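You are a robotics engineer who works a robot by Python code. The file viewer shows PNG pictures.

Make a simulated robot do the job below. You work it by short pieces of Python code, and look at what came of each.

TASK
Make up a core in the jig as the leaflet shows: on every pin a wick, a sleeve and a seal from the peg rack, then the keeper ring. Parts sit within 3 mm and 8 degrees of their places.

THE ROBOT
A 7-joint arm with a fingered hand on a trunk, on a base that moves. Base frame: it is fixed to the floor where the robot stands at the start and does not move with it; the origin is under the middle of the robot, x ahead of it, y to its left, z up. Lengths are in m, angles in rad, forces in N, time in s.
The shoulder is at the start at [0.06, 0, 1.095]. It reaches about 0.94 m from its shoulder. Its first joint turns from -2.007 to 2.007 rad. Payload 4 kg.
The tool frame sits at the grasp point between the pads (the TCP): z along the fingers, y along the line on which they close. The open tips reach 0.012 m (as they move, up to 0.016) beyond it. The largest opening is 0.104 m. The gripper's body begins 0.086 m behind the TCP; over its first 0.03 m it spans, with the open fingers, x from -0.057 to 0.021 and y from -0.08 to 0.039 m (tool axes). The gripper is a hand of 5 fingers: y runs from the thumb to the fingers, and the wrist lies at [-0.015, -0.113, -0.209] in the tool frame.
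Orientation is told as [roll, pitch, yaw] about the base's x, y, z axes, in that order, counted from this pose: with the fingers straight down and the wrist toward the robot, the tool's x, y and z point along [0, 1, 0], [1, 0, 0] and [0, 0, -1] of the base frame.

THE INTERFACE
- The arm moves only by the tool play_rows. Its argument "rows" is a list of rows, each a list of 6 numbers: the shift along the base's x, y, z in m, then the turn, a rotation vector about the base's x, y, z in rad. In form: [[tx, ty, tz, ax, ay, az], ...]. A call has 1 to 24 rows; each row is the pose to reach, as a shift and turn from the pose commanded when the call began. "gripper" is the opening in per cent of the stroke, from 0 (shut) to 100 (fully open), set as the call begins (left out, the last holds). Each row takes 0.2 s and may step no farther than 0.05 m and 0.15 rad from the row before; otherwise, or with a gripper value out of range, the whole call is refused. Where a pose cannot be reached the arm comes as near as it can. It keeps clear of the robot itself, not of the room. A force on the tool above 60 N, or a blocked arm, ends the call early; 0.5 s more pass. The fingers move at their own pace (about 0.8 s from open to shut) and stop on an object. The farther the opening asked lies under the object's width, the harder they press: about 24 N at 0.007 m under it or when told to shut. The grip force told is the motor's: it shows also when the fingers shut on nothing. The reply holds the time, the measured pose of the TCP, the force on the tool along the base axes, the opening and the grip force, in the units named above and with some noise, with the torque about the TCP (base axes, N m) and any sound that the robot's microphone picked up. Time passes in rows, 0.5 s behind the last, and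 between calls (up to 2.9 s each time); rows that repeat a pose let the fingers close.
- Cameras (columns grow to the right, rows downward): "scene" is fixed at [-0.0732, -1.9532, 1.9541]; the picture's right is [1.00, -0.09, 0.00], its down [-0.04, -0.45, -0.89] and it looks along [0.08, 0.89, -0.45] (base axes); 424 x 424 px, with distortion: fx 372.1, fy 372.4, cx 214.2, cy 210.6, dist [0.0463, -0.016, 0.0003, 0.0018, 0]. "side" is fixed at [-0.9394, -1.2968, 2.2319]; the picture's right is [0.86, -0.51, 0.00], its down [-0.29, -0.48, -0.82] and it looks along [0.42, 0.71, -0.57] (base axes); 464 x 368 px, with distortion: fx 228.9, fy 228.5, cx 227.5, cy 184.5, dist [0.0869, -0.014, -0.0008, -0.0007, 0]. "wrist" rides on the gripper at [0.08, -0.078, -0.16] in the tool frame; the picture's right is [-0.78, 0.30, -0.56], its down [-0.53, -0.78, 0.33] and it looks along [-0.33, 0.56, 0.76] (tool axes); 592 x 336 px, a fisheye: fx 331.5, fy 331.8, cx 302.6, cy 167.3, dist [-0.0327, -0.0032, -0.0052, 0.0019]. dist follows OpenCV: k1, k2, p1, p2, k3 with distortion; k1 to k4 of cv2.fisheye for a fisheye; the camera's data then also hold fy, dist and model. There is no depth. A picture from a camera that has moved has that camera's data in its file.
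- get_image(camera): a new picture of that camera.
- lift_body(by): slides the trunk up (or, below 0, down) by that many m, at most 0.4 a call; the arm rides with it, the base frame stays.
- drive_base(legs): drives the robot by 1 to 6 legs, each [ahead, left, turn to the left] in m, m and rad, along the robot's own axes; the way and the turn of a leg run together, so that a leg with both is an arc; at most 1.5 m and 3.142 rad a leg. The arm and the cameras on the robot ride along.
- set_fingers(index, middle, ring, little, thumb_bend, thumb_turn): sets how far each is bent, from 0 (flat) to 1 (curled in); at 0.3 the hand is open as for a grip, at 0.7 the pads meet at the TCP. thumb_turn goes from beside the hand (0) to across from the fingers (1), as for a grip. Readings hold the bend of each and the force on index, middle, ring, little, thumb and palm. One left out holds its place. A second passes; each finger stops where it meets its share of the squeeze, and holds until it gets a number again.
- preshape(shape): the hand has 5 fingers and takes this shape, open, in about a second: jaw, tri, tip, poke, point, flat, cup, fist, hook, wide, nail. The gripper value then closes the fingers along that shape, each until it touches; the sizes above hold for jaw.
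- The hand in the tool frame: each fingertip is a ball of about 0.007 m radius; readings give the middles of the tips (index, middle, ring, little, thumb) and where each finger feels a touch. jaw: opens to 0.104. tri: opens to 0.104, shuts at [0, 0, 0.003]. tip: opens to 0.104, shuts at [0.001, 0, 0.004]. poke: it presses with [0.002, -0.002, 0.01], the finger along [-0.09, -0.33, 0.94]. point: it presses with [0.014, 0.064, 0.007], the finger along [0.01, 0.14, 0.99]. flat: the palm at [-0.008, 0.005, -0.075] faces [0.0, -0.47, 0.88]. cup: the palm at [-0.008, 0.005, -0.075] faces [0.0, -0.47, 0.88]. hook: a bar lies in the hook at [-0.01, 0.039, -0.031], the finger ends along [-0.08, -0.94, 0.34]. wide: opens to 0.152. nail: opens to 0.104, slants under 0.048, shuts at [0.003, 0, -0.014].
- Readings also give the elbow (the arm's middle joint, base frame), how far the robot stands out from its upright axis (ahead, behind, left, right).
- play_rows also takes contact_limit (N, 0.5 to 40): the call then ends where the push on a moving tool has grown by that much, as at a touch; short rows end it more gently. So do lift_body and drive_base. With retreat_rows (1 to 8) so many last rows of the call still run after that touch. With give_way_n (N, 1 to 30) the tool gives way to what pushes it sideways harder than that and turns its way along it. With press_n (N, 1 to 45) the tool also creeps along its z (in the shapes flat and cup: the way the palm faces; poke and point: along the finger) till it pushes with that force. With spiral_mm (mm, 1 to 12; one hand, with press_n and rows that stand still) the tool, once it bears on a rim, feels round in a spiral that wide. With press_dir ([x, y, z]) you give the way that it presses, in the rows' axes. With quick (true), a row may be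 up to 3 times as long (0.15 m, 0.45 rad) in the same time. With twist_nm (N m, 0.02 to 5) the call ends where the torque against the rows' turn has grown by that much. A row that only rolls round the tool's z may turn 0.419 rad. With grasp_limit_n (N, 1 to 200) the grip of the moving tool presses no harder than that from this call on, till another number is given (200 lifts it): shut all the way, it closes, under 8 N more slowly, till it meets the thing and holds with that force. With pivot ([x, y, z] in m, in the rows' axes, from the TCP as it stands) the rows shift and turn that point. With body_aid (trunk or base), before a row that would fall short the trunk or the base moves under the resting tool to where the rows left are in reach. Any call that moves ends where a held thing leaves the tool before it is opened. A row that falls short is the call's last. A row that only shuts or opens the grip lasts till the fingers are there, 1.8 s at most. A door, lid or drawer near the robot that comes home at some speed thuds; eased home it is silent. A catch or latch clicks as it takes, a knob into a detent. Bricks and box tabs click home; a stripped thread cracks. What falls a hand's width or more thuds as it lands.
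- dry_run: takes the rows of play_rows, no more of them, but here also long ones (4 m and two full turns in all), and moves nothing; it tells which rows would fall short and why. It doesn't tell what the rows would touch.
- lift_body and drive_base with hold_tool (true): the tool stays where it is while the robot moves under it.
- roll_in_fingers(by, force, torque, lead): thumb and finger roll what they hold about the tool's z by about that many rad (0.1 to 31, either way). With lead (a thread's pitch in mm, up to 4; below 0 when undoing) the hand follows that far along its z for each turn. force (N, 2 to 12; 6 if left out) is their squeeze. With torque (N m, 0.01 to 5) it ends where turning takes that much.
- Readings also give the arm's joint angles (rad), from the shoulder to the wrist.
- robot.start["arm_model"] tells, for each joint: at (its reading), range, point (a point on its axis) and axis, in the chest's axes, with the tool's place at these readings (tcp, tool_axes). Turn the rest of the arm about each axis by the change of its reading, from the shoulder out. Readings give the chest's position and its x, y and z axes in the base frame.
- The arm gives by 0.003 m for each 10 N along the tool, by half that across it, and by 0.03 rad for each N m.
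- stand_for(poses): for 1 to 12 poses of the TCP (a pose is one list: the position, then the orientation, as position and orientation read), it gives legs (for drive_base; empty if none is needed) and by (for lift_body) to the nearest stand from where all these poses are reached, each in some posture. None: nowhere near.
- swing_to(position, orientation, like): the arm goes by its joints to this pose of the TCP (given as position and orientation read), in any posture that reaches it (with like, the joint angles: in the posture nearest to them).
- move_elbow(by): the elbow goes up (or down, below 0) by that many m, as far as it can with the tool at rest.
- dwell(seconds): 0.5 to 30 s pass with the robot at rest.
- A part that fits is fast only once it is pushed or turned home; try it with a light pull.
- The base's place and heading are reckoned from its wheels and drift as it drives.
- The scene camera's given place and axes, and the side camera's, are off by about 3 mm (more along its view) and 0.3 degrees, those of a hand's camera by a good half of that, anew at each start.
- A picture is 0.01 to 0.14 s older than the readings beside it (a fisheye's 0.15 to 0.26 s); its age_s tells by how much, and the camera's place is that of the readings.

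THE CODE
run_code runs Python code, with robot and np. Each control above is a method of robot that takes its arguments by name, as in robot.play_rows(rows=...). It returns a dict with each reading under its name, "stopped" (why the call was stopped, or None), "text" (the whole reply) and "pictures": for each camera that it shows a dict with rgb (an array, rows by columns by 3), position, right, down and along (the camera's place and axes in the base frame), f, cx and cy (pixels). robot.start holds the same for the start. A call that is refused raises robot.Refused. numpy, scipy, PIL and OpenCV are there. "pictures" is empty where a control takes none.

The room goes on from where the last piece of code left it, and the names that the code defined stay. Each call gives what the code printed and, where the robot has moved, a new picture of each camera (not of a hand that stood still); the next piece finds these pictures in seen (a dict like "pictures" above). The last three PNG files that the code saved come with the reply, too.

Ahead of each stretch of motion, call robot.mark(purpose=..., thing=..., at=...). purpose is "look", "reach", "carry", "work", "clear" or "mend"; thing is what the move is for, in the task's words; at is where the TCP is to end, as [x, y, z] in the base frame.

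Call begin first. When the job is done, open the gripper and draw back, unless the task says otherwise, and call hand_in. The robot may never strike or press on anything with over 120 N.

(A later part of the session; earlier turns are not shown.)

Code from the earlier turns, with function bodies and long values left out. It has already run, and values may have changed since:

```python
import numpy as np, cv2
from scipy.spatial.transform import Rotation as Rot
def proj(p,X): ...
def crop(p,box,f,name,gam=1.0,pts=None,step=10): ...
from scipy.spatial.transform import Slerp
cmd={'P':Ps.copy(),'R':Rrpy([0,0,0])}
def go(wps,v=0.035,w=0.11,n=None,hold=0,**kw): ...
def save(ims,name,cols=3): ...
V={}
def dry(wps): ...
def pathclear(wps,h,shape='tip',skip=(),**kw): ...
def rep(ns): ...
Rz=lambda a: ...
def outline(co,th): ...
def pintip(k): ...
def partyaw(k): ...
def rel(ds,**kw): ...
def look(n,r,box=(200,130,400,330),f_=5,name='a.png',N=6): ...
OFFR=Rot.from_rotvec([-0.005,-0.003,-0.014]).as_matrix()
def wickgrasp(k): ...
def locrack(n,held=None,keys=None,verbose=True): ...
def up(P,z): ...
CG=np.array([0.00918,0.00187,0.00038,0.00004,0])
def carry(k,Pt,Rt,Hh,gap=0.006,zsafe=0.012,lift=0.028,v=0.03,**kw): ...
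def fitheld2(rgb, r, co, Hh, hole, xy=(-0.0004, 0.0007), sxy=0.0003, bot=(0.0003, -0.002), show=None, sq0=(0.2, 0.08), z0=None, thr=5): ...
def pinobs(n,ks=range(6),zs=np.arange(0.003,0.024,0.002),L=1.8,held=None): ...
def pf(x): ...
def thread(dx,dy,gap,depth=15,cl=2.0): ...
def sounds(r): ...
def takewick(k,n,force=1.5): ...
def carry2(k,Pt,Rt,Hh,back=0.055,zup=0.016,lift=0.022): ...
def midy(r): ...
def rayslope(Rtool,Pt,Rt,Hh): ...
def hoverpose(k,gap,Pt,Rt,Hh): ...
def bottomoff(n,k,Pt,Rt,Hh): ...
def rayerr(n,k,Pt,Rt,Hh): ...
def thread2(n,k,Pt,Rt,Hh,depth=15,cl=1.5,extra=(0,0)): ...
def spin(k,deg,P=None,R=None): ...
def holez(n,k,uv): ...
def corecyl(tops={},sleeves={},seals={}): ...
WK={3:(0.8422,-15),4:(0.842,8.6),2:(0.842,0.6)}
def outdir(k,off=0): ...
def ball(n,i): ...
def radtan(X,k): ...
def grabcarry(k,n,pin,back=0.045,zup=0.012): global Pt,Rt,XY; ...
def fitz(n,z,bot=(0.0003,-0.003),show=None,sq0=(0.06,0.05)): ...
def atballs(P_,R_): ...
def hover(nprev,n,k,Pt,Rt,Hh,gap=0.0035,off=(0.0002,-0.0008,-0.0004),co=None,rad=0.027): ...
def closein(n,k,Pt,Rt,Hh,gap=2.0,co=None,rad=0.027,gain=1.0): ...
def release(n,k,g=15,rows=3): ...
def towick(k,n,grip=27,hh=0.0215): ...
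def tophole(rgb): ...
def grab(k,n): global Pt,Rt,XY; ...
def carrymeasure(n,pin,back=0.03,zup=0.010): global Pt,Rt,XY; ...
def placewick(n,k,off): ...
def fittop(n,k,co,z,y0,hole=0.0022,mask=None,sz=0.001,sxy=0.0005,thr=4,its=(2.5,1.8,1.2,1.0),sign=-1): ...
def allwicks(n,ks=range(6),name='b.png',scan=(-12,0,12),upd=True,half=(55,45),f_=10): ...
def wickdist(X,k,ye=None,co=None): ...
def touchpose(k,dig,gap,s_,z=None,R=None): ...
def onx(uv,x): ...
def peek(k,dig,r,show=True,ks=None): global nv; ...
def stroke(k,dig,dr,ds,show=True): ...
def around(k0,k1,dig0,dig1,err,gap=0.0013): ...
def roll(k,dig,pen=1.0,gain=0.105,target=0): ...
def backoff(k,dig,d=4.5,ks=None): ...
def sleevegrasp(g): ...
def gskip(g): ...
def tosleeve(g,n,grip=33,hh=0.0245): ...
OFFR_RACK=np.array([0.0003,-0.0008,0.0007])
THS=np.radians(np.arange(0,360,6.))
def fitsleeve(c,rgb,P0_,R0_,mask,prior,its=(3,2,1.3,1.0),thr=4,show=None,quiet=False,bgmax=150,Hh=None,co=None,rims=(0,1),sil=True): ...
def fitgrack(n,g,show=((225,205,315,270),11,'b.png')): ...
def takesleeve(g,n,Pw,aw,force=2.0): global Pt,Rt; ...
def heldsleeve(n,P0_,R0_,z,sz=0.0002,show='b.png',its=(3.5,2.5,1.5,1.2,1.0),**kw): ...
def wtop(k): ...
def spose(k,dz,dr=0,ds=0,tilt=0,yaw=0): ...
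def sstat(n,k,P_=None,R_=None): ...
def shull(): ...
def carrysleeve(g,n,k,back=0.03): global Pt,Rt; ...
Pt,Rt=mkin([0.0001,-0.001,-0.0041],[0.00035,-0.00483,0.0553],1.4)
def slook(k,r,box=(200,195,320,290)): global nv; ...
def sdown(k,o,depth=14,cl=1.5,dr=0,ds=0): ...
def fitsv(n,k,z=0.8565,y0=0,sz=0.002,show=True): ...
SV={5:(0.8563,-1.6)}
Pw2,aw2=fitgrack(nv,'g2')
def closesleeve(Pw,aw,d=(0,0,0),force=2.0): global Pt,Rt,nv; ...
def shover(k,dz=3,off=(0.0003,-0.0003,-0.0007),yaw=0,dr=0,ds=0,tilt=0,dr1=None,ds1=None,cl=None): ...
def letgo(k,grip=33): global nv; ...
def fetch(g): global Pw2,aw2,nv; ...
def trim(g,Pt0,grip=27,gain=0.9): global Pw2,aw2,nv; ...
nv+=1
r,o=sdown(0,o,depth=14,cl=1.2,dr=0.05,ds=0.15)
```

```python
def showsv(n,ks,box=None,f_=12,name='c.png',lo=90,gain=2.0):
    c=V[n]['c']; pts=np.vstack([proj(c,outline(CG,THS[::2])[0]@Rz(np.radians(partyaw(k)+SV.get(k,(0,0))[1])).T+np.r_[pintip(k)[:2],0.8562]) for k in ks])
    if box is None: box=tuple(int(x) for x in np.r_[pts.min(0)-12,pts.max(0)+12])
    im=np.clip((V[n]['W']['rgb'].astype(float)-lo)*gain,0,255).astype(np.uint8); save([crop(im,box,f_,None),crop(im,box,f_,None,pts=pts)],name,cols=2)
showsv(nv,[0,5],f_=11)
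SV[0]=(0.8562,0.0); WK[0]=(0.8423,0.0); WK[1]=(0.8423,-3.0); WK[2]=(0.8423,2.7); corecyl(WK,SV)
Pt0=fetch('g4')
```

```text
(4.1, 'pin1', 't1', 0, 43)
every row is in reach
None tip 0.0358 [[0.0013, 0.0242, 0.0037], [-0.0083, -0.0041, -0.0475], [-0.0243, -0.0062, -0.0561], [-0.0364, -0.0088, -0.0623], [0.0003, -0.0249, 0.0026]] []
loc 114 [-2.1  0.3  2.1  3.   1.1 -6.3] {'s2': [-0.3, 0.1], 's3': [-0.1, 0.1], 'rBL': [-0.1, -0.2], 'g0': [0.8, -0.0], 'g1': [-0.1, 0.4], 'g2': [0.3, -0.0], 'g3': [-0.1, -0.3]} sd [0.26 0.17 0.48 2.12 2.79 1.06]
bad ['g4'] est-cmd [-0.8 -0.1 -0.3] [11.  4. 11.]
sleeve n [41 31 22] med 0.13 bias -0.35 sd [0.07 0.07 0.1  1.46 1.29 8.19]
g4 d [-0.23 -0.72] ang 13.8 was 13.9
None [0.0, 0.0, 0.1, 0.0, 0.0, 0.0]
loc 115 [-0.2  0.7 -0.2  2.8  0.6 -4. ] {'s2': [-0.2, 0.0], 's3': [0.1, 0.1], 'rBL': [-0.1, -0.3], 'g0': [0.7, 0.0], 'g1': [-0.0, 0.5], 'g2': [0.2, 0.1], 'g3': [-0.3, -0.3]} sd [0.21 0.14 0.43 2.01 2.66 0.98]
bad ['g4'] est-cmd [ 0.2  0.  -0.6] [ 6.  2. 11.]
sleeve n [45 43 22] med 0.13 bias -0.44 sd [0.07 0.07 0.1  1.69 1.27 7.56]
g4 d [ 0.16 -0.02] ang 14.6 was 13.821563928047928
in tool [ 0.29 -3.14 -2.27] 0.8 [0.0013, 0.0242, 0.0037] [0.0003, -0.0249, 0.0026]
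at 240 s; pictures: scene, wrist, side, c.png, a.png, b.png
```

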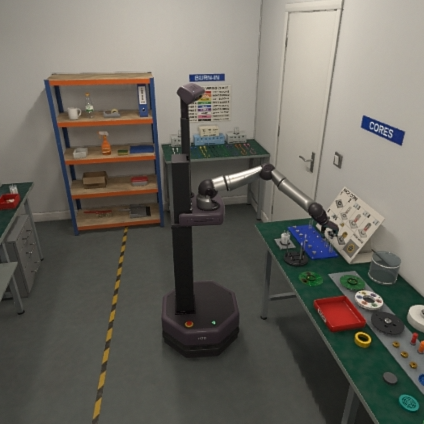

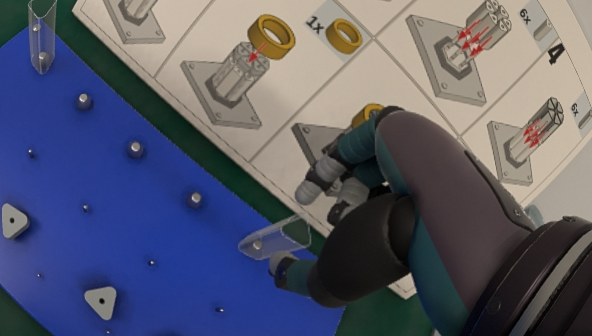

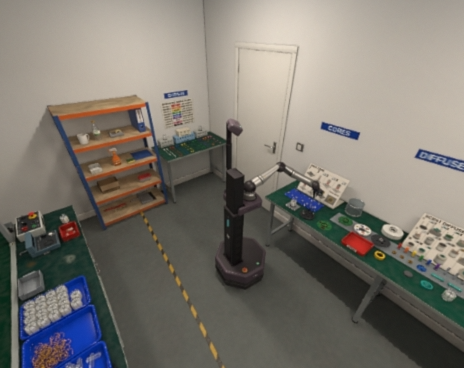

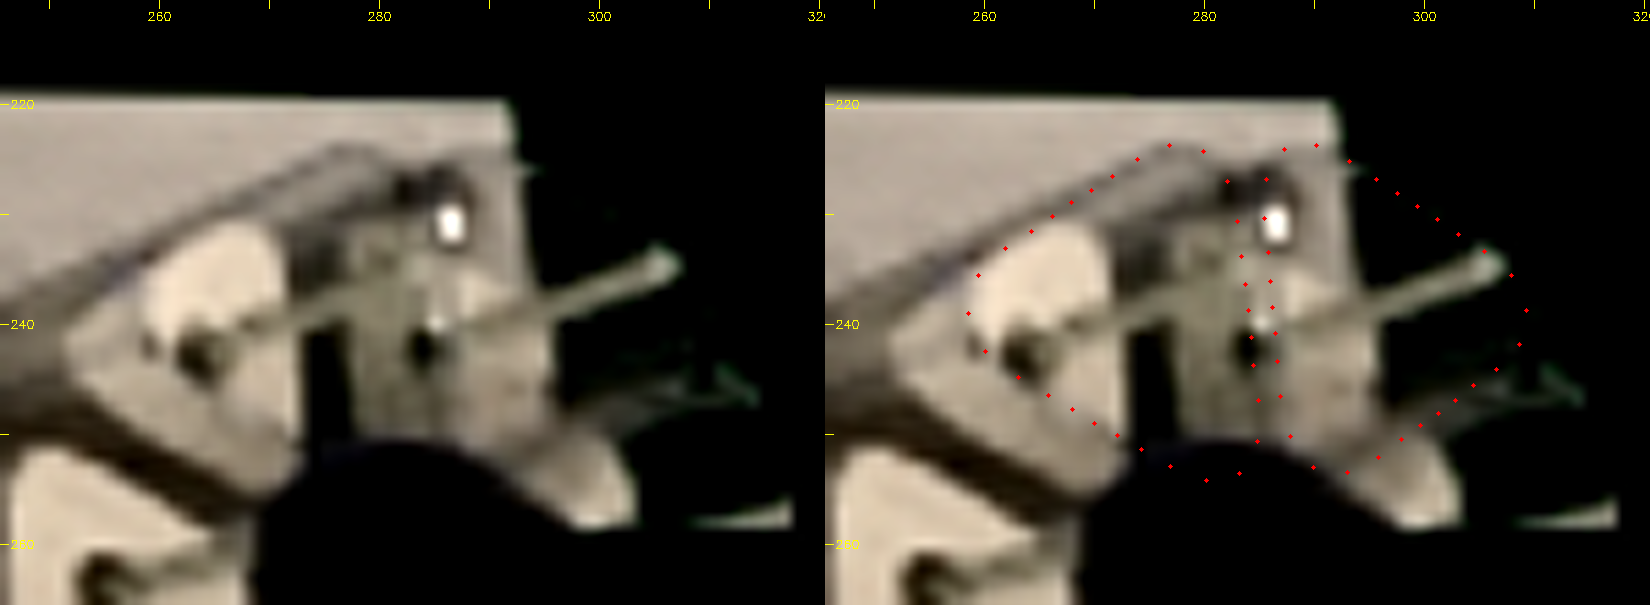

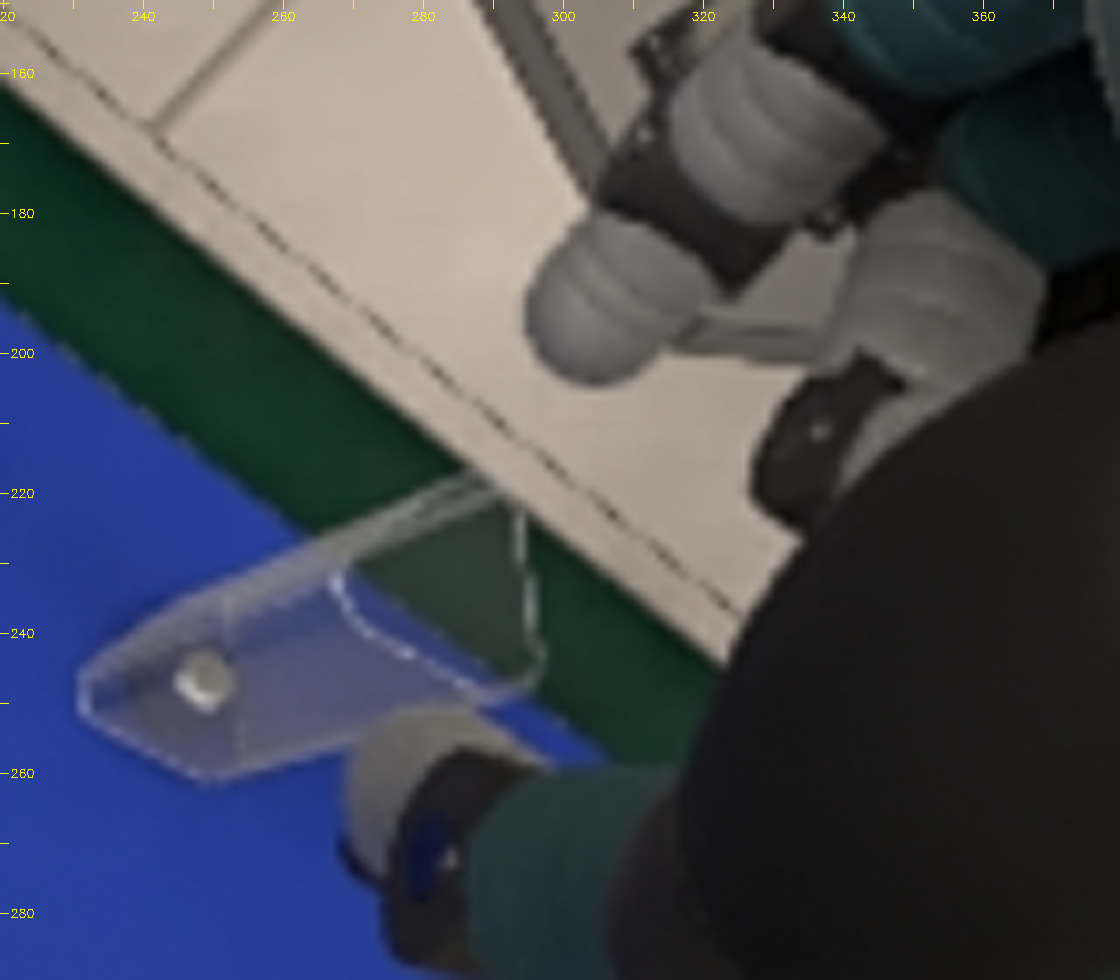

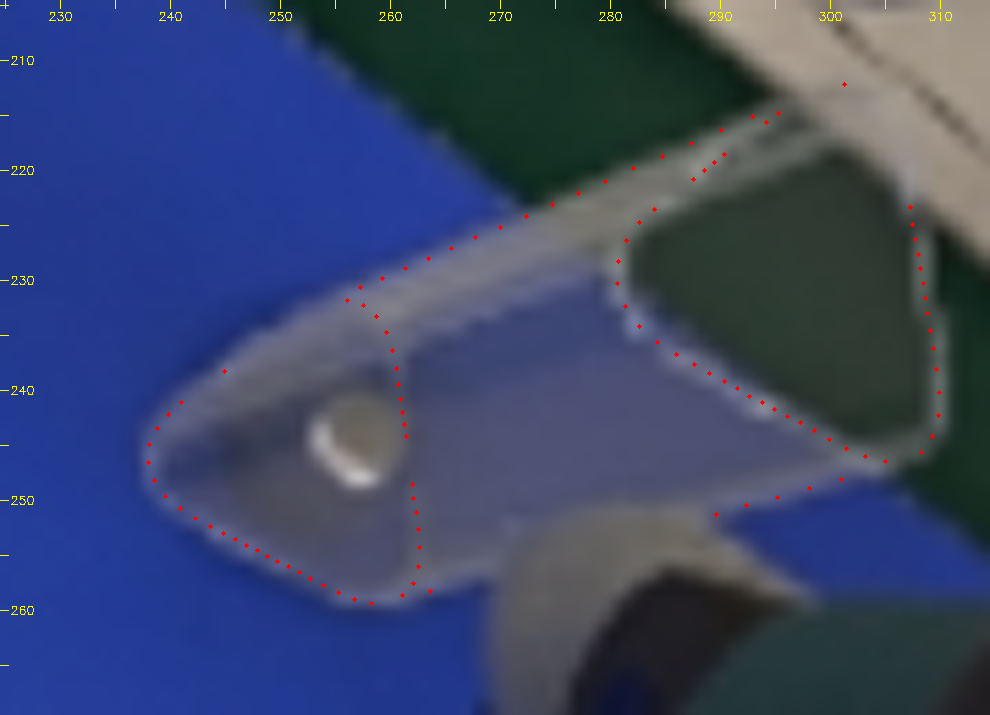

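```python
r=closesleeve(Pw2,aw2)
if min(r['finger forces'][0],r['finger forces'][4])>0.8 and Rt[2,2]<-0.997 and abs(Pt[0])<0.002:
    r=carrysleeve('g4',nv,3); nv+=1
```

```text
None 0.0181 [1.7, 0.1, 0.0, 0.1, 1.6, 0.0] [0.0009, 0.0134, 0.0034] [-0.001, -0.0168, 0.0032] []
loc 116 [-0.3  0.6 -1.1  2.3 -0.1 -4.1] {'s2': [-0.2, 0.1], 's3': [0.0, -0.0], 'rBL': [-0.1, -0.3], 'g0': [0.7, -0.0], 'g1': [-0.0, 0.5], 'g2': [0.1, 0.1], 'g3': [-0.3, -0.3]} sd [0.21 0.13 0.42 1.98 2.64 0.96]
bad ['g4'] est-cmd [-0.1 -0.2 -1.8] [ 5.  2. 10.]
before [ 0.39 -2.8  -3.43]
sleeve n [44 45 17] med 0.11 bias -0.36 sd [0.12 0.11 0.22 1.37 1.58 7.77]
held top [ 0.57 -2.33 -3.53] bottom [ 0.09 -4.77 55.91] yaw 4.0 at balls [ 0.51 -2.62]
(32.2, 'g5', 'curl', 0, 43)
sleeve clearance (11.3, 'pin5', 'sl')
every row is in reach
None 0.0164 [1.8, 0.1, 0.0, 0.0, 1.8, 0.1] [] [0.0009, 0.0134, 0.0034] [-0.001, -0.0168, 0.0032]
locjig 117 n [ 5 21 21 21  0  0  0  0  0  0] lm 9 med 0.03 d [ 0.1 -1.3  0.3  1.  -2.3 -1.8] est-cmd [ 0.4  0.1 -1.8] [ 6. -2. 15.]
sleeve n [48 50 17] med 0.19 bias -0.5 sd [0.12 0.13 0.22 1.62 1.38 7.91]
held top [ 1.07 -2.58 -3.64] bottom [ 0.85 -3.63 55.85] yaw 2.5 at balls [ 1.04 -2.71]
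bottom (rad,tan,z) [-22.69  21.96  36.32] tilt (out,tan) [1.6 0.1] yaw -1.4
at 244 s; pictures: scene, wrist, side, a.png, b.png
```

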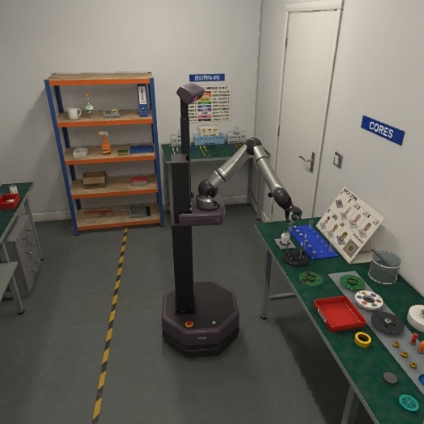

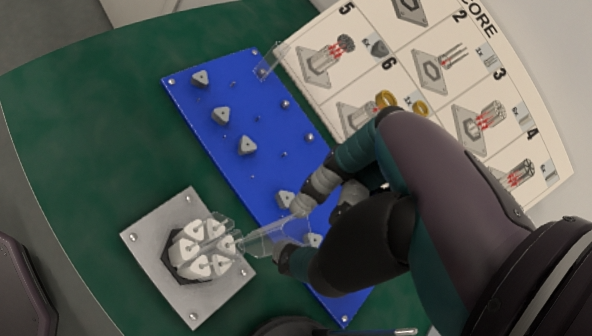

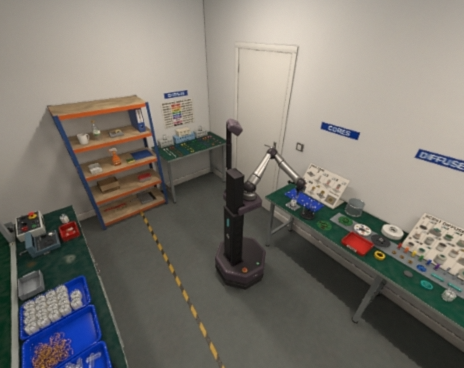

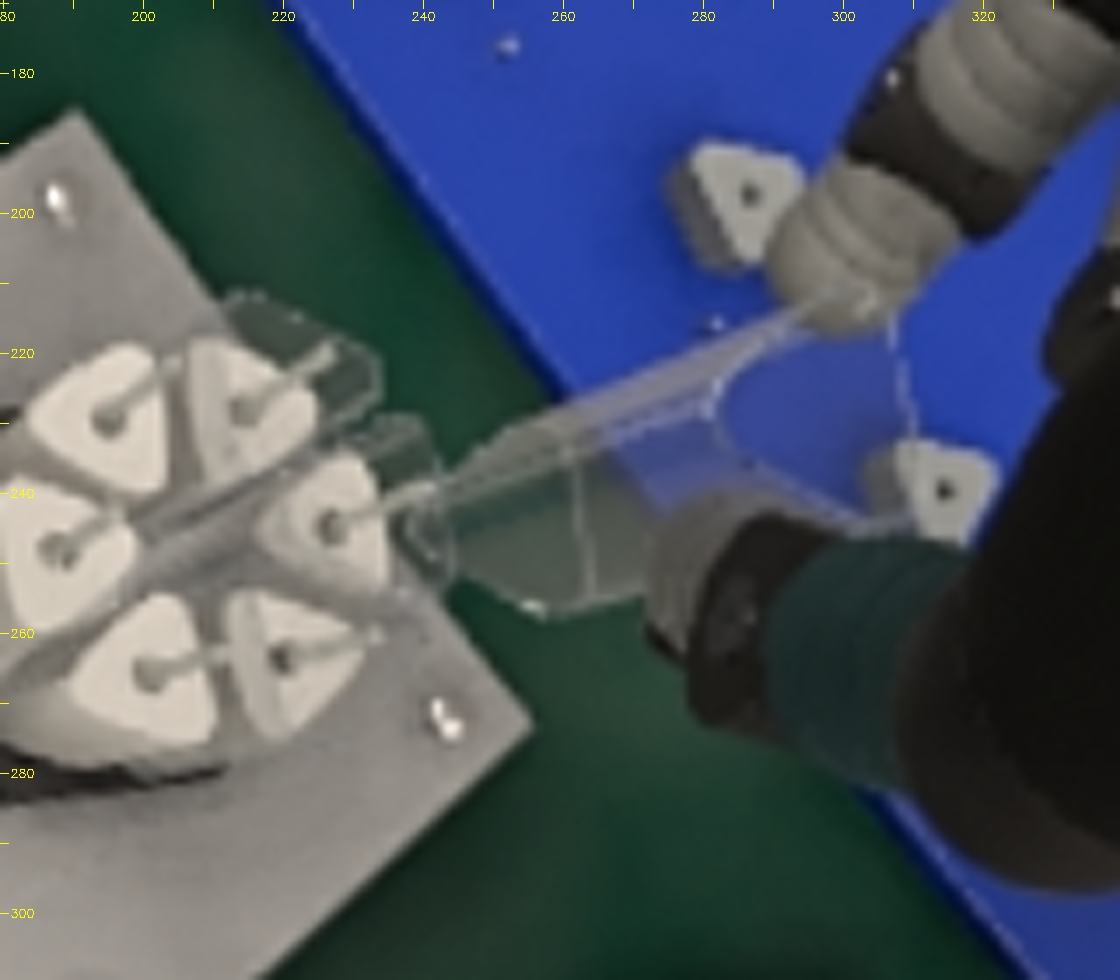

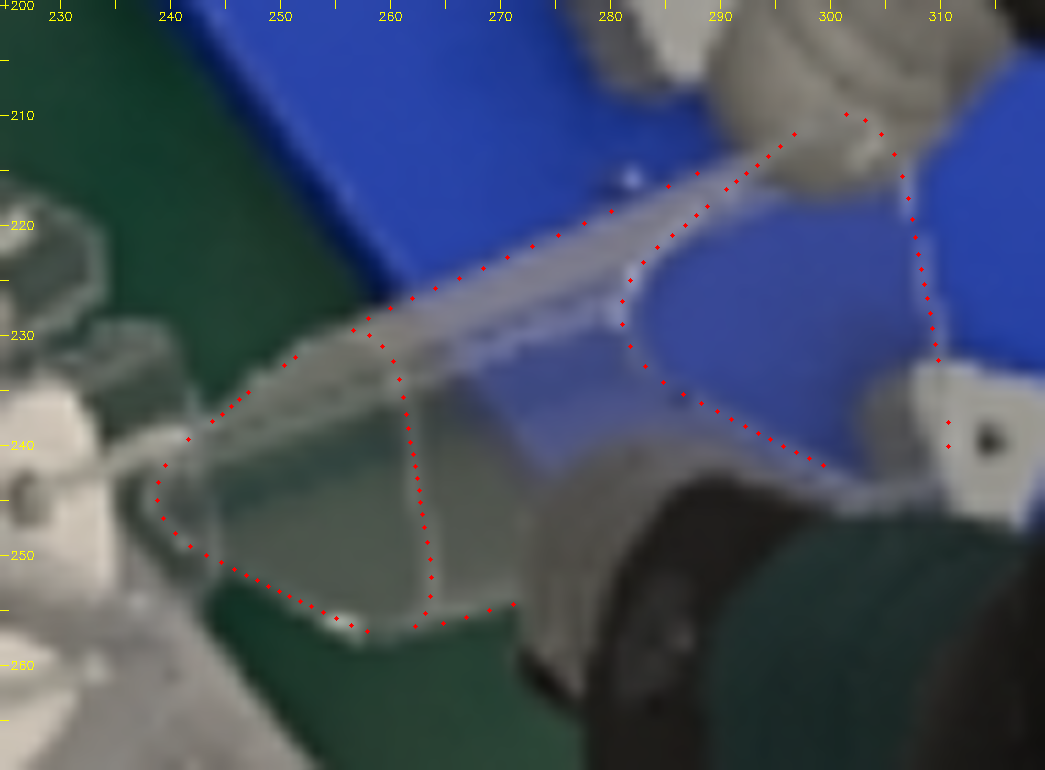

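```python
r,o=shover(3,dz=3,off=(0.0006,-0.0003,0.0003),yaw=1.0,dr=0.1,ds=-0.15,dr1=1.2,ds1=-2.0)
```

```text
None [-0.5, 0.1, 1.2] [1.8, 0.0, 0.1, 0.1, 1.7, 0.0] []
locjig 118 n [ 4 21 21 13  0  0  0  1  0  0] lm 9 med 0.11 d [-0.5 -1.7  0.1  1.   2.9  0.8] est-cmd [-0.9 -0.7  0.4] [ 5.  4. 15.]
bottom (rad,tan,z) [1.22 0.39 3.72] tilt (out,tan) [-0.3  0.1] yaw 1.0
at 247 s; pictures: scene, wrist, side, a.png
```

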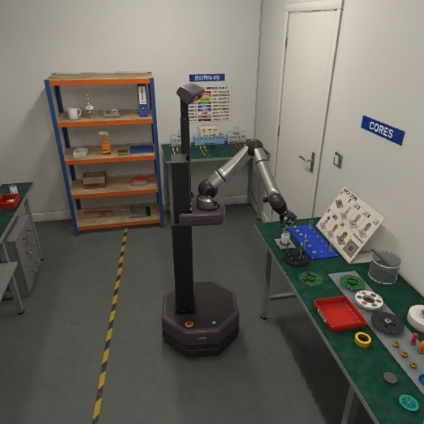

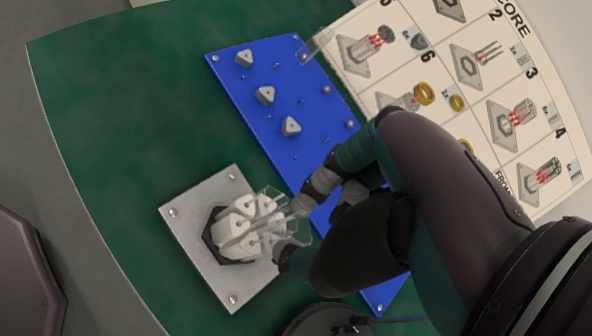

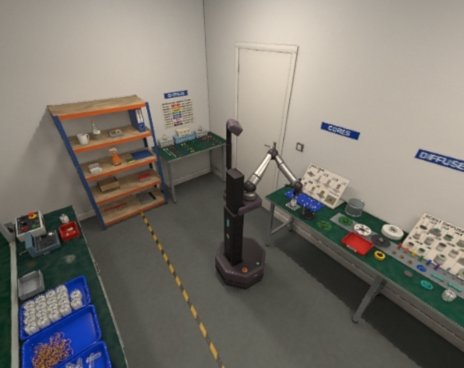

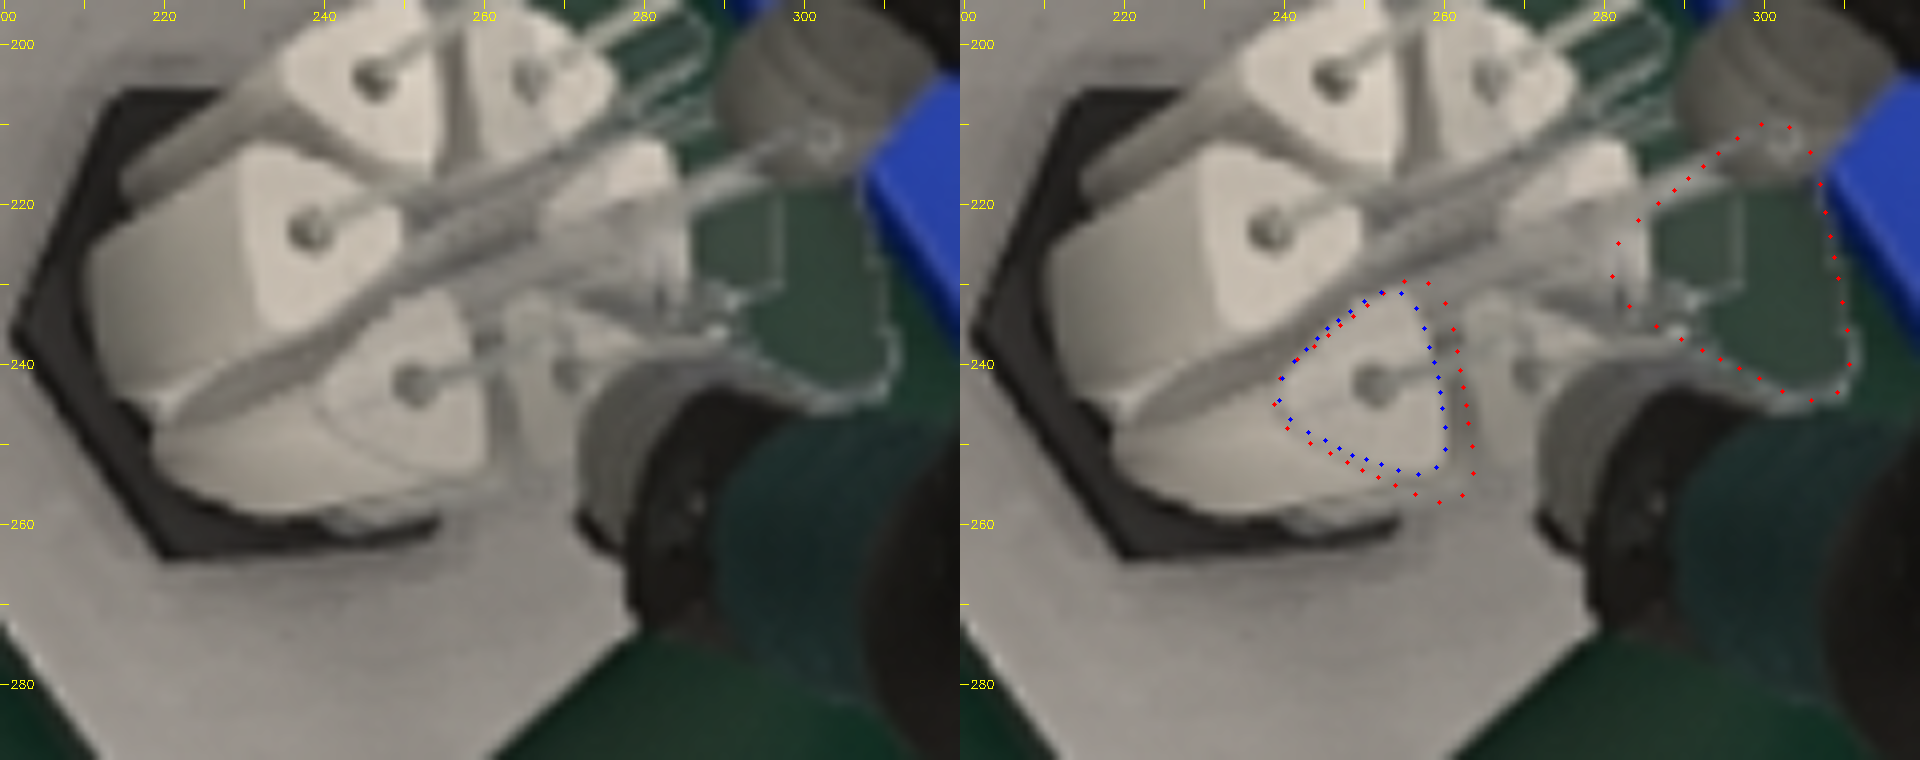

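```python
def strim(k,o,dz=1.5,gain=0.7,dr=0,ds=0):
    lat=gain*((dr-o[0])*outdir(k)+(ds-o[1])*outdir(k,90)); d=lat+[0,0,dz-o[2]]
    r=rel([d]*3,quiet=True); return r,slook(k,r)
r,o=strim(3,o)
if np.hypot(o[0],o[1])<0.5: r,o=sdown(3,o,depth=16,cl=1.2,dr=0.4*o[0],ds=0.4*o[1])
```

```text
locjig 119 n [ 4 21 21 13  0  0  0  1  0  0] lm 9 med 0.09 d [ 0.2 -0.7 -0.3  1.   1.6  0.9] est-cmd [-0.2 -0.4  0.5] [ 5.  2. 15.]
bottom (rad,tan,z) [-0.42  0.27  1.56] tilt (out,tan) [-0.2  0.1] yaw 1.0
None [-0.3, -0.1, -0.1] [-0.06, -0.03, 0.08] [1.7, 0.0, 0.0, 0.0, 1.8, 0.0] []
locjig 120 n [ 4 21 21 10  0  0  0  0  0  0] lm 9 med 0.1 d [-0.3 -1.  -0.3  0.8  2.6  0.3] est-cmd [-0.7 -1.1 -1.2] [ 6.  3. 15.]
bottom (rad,tan,z) [  0.6    0.35 -17.71] tilt (out,tan) [-0.3  0.1] yaw 1.0
at 249 s; pictures: scene, wrist, side, a.png
```

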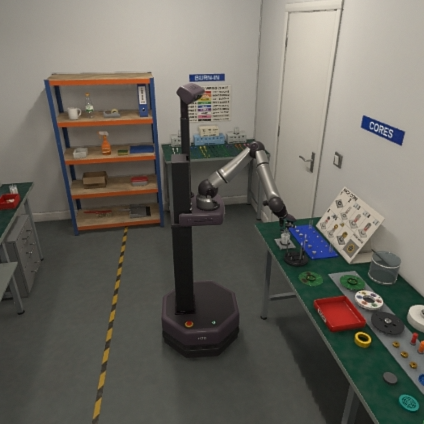

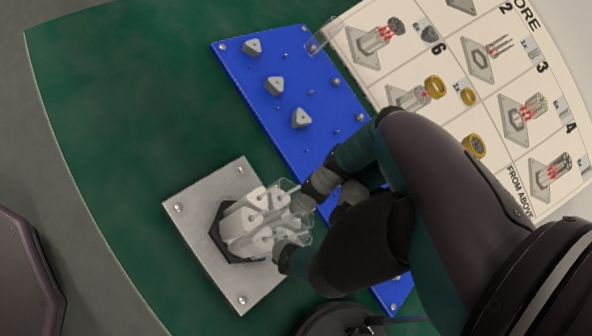

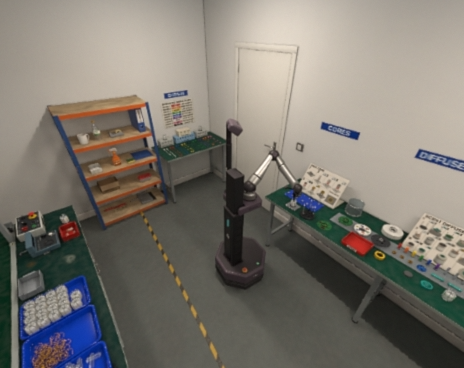

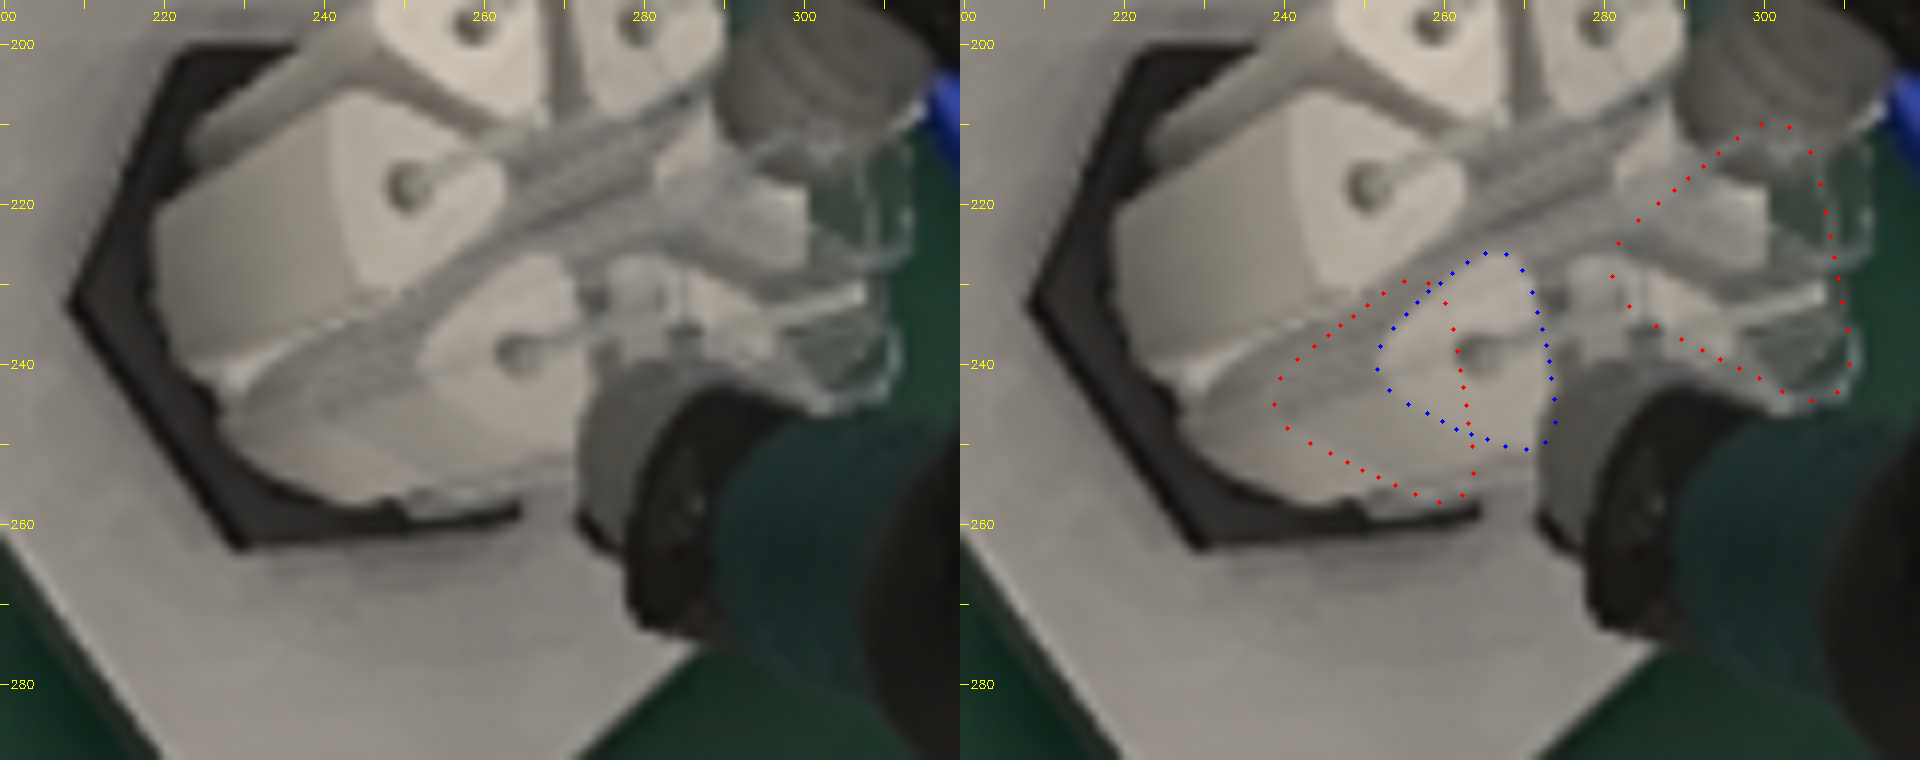

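```python
r=letgo(3)
allwicks(nv); showsv(nv,[3,4,5,0],f_=10,lo=70,gain=1.7)
```

```text
None 0.032 [0.0, 0.1, 0.0, 0.0, 0.0, 0.0] []
locjig 121 n [ 4 21 21  8  0  0  1  1  0  0] lm 9 med 0.11 d [-0.4 -1.2 -0.4  0.3  1.6  0.4] est-cmd [-0.9 -0.7 -0.9] [ 5.  2. 15.]
wick 0 yaw -0.3 +- 0.8 d [-0.1 -0.2 -0.4] n 42 med 0.10
wick 1 yaw -4.2 +- 0.8 d [-0.  -0.4  0.3] n 54 med 0.12
wick 2 yaw 1.9 +- 0.7 d [ 0.1 -0.2  0. ] n 64 med 0.10
wick 3 yaw 3.2 +- 0.6 d [-0.  -0.   0.2] n 61 med 0.08
wick 4 yaw 5.0 +- 0.8 d [-0.   0.1 -0.3] n 52 med 0.13
wick 5 yaw 0.0 +- 0.7 d [-0.  -0.1 -0.4] n 62 med 0.09
at 251 s; pictures: scene, wrist, side, a.png, b.png, c.png
```

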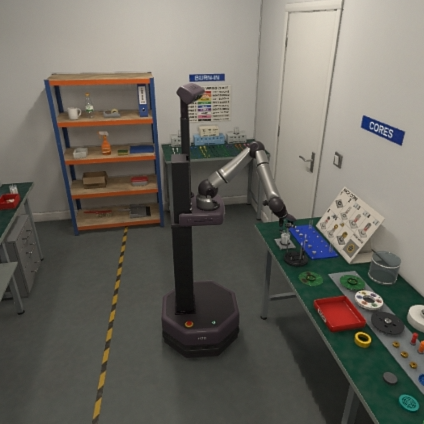

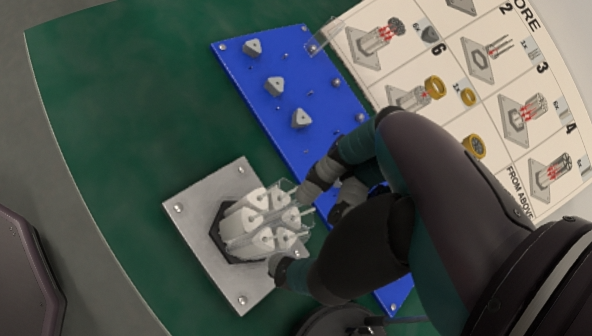

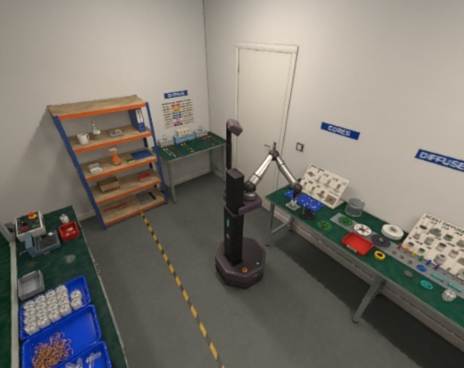

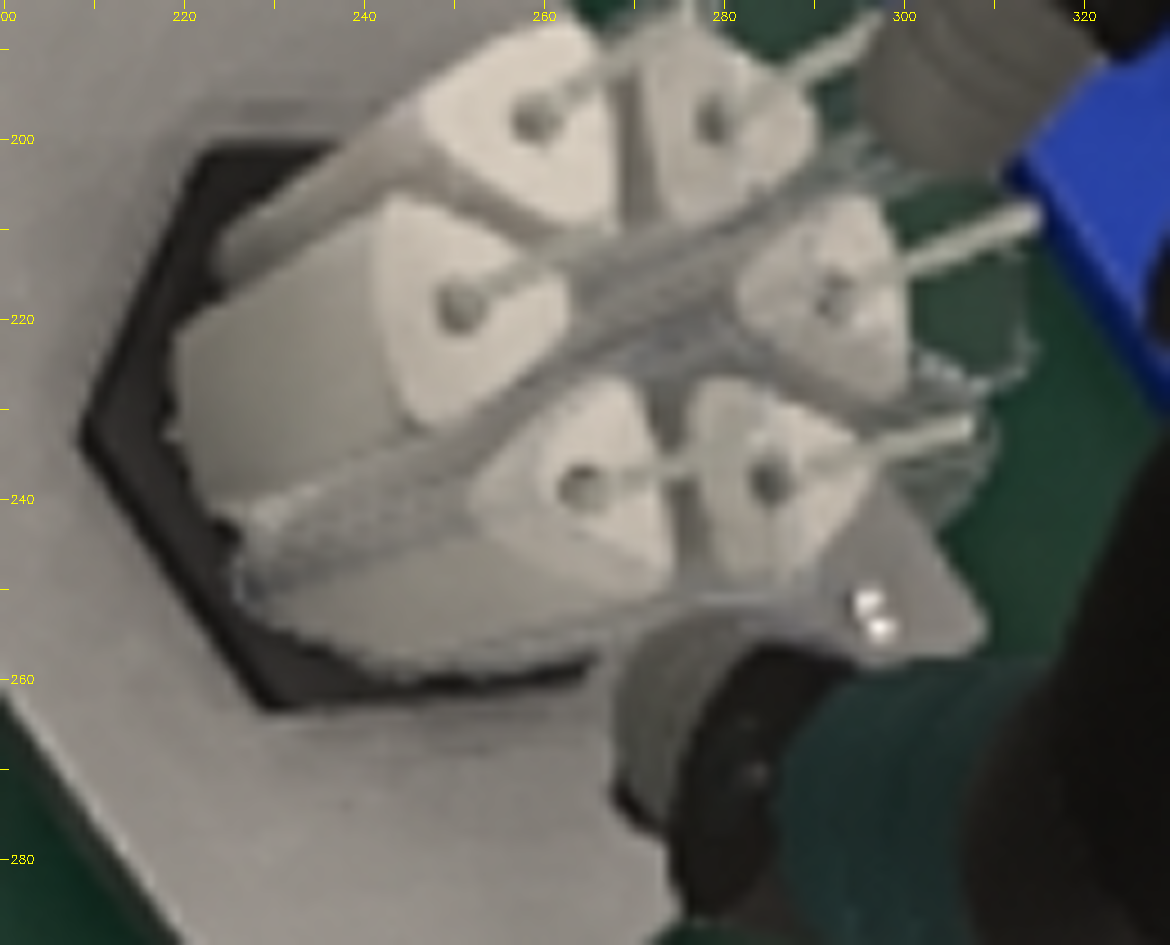

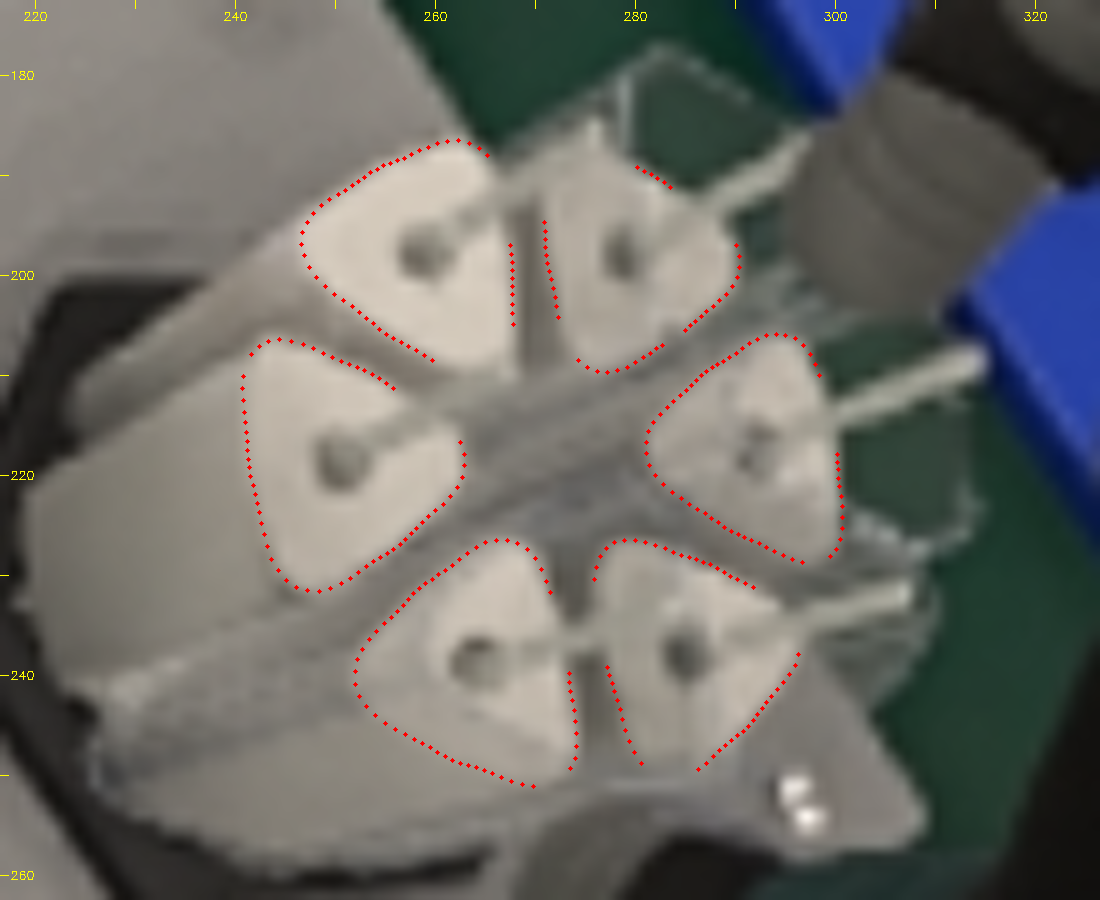

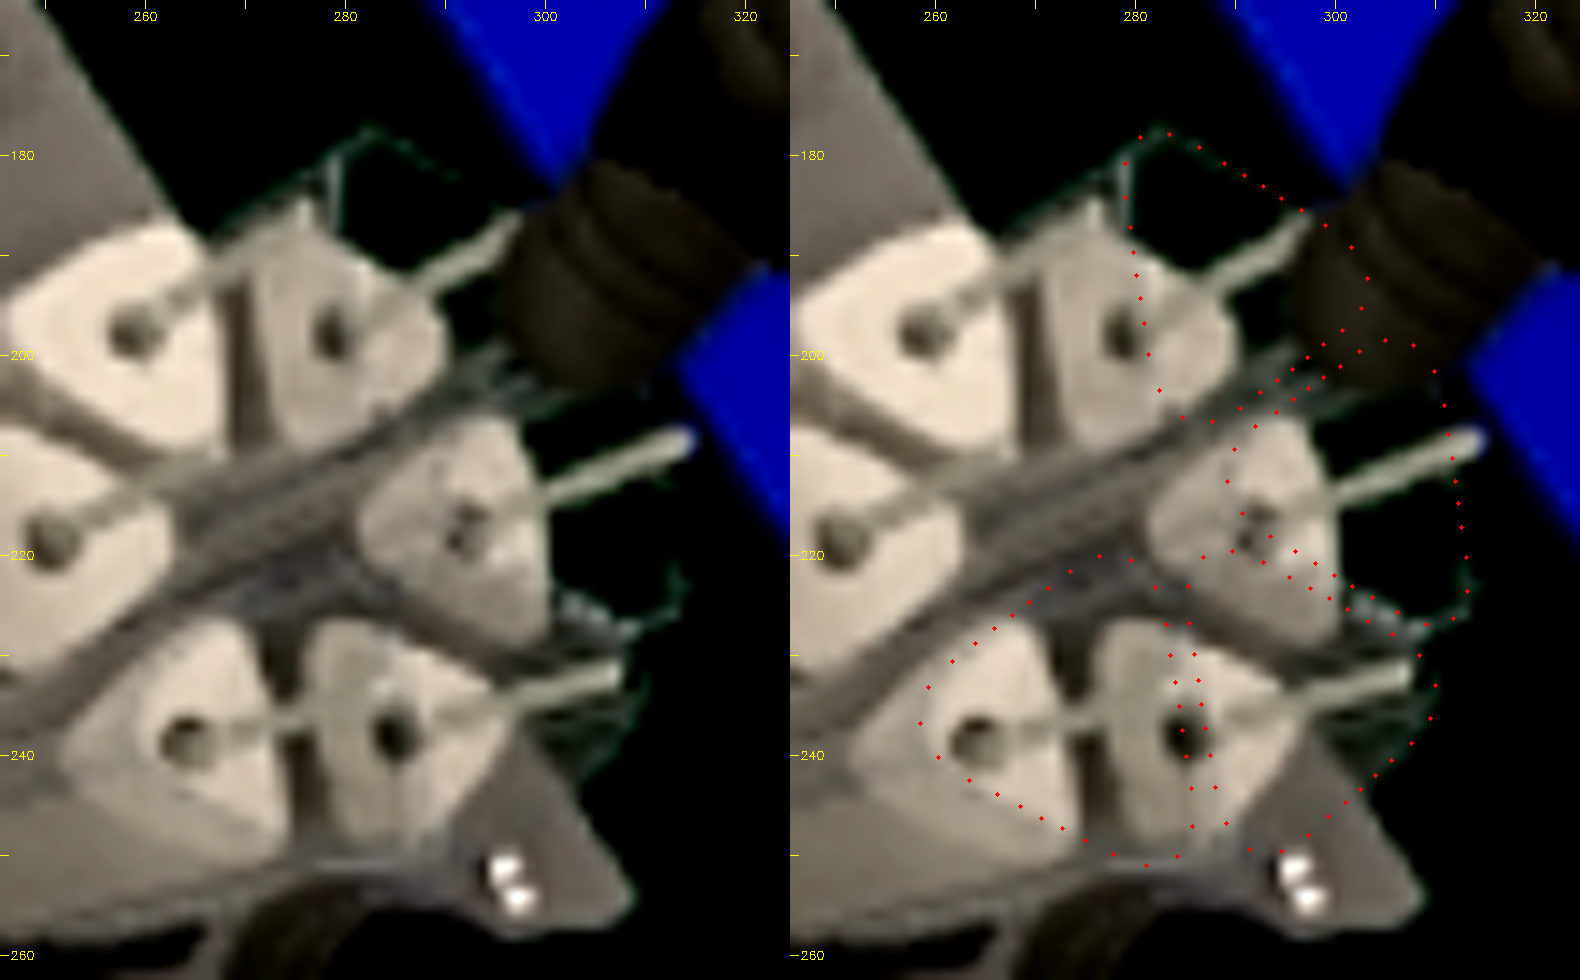

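```python
SV[3]=(0.8565,0.0); WK[3]=(0.8423,3.3); WK[4]=(0.8423,4.5); WK[1]=(0.8423,-3.5); corecyl(WK,SV)
def tosleeve(g,n,grip=33,hh=0.0245):
    Pg,Rg=sleevegrasp(g); Pg=Pg+OFFR_RACK; Rg=OFFR@Rg
    Rm=Slerp([0,1],Rot.from_matrix([cmd['R'],Rg])); dv=Pg-cmd['P']; dv[2]=0; u=dv/np.linalg.norm(dv)
    P1=cmd['P']+0.35*dv; P1[2]=0.897
    wps=[(np.r_[(cmd['P']+0.006*u)[:2],0.891],cmd['R']),(P1,Rm(0.4).as_matrix()),(Pg-0.035*u+[0,0,0.042],Rm(0.88).as_matrix()),(Pg-0.004*u+[0,0,0.027],Rg),(up(Pg,0.015),Rg)]
    cl=pathclear(wps+[(Pg,Rg)],hh,'tip',skip=gskip(g)); print(cl, pathclear(wps[1:]+[(Pg,Rg)],hh,'tip',skip=gskip(g)+['pin%d'%i for i in range(6)]))
    if cl[0]>1.0 and dry(wps):
        robot.mark(purpose='reach',thing='sleeve',at=[float(x) for x in Pg])
        r=go(wps,v=0.024,hold=2,gripper=grip,quiet=True); print(r['stopped'],r['shape'],r['opening'],sounds(r)); look(n,r,box=(220,150,380,290),f_=7); locrack(n); return r
Pt0=fetch('g0')
```

```text
(4.3, 'pin0', 'f1', 0, 52) (15.1, 'G0', 'f1', 0, 52)
every row is in reach
None tip 0.032 []
loc 122 [-0.4 -0.2 -1.4  0.9  0.5  1.8] {'rBL': [0.0, 0.1], 'g3': [-0.1, -0.1]} sd [0.36 0.25 0.63 2.63 2.96 1.73]
bad ['g0'] est-cmd [-2.   0.6 -1.9] [ 2. -1. 18.]
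sleeve n [44 33 27] med 0.11 bias -0.38 sd [0.07 0.08 0.1  1.89 1.4  7.79]
g0 d [-0.02  0.37] ang 1.8 was 1.7
None [0.0, 0.1, 0.0, 0.1, 0.1, 0.0]
loc 123 [-0.6  0.7 -0.3  0.1  0.3  0.4] {'rBL': [-0.0, 0.0], 'g3': [0.0, -0.0]} sd [0.32 0.23 0.56 2.49 2.97 1.64]
bad ['g0'] est-cmd [-0.   0.7 -2. ] [ 6. -7. 18.]
sleeve n [49 37 21] med 0.16 bias -0.52 sd [0.07 0.07 0.1  1.42 1.24 7.46]
g0 d [0.02 0.  ] ang 2.4 was 1.8305107223623813
in tool [ 0.16 -3.94 -2.39] 0.5 [-0.0001, 0.0255, 0.0043] [0.0003, -0.0252, 0.0031]
at 255 s; pictures: scene, wrist, side, a.png, b.png
```

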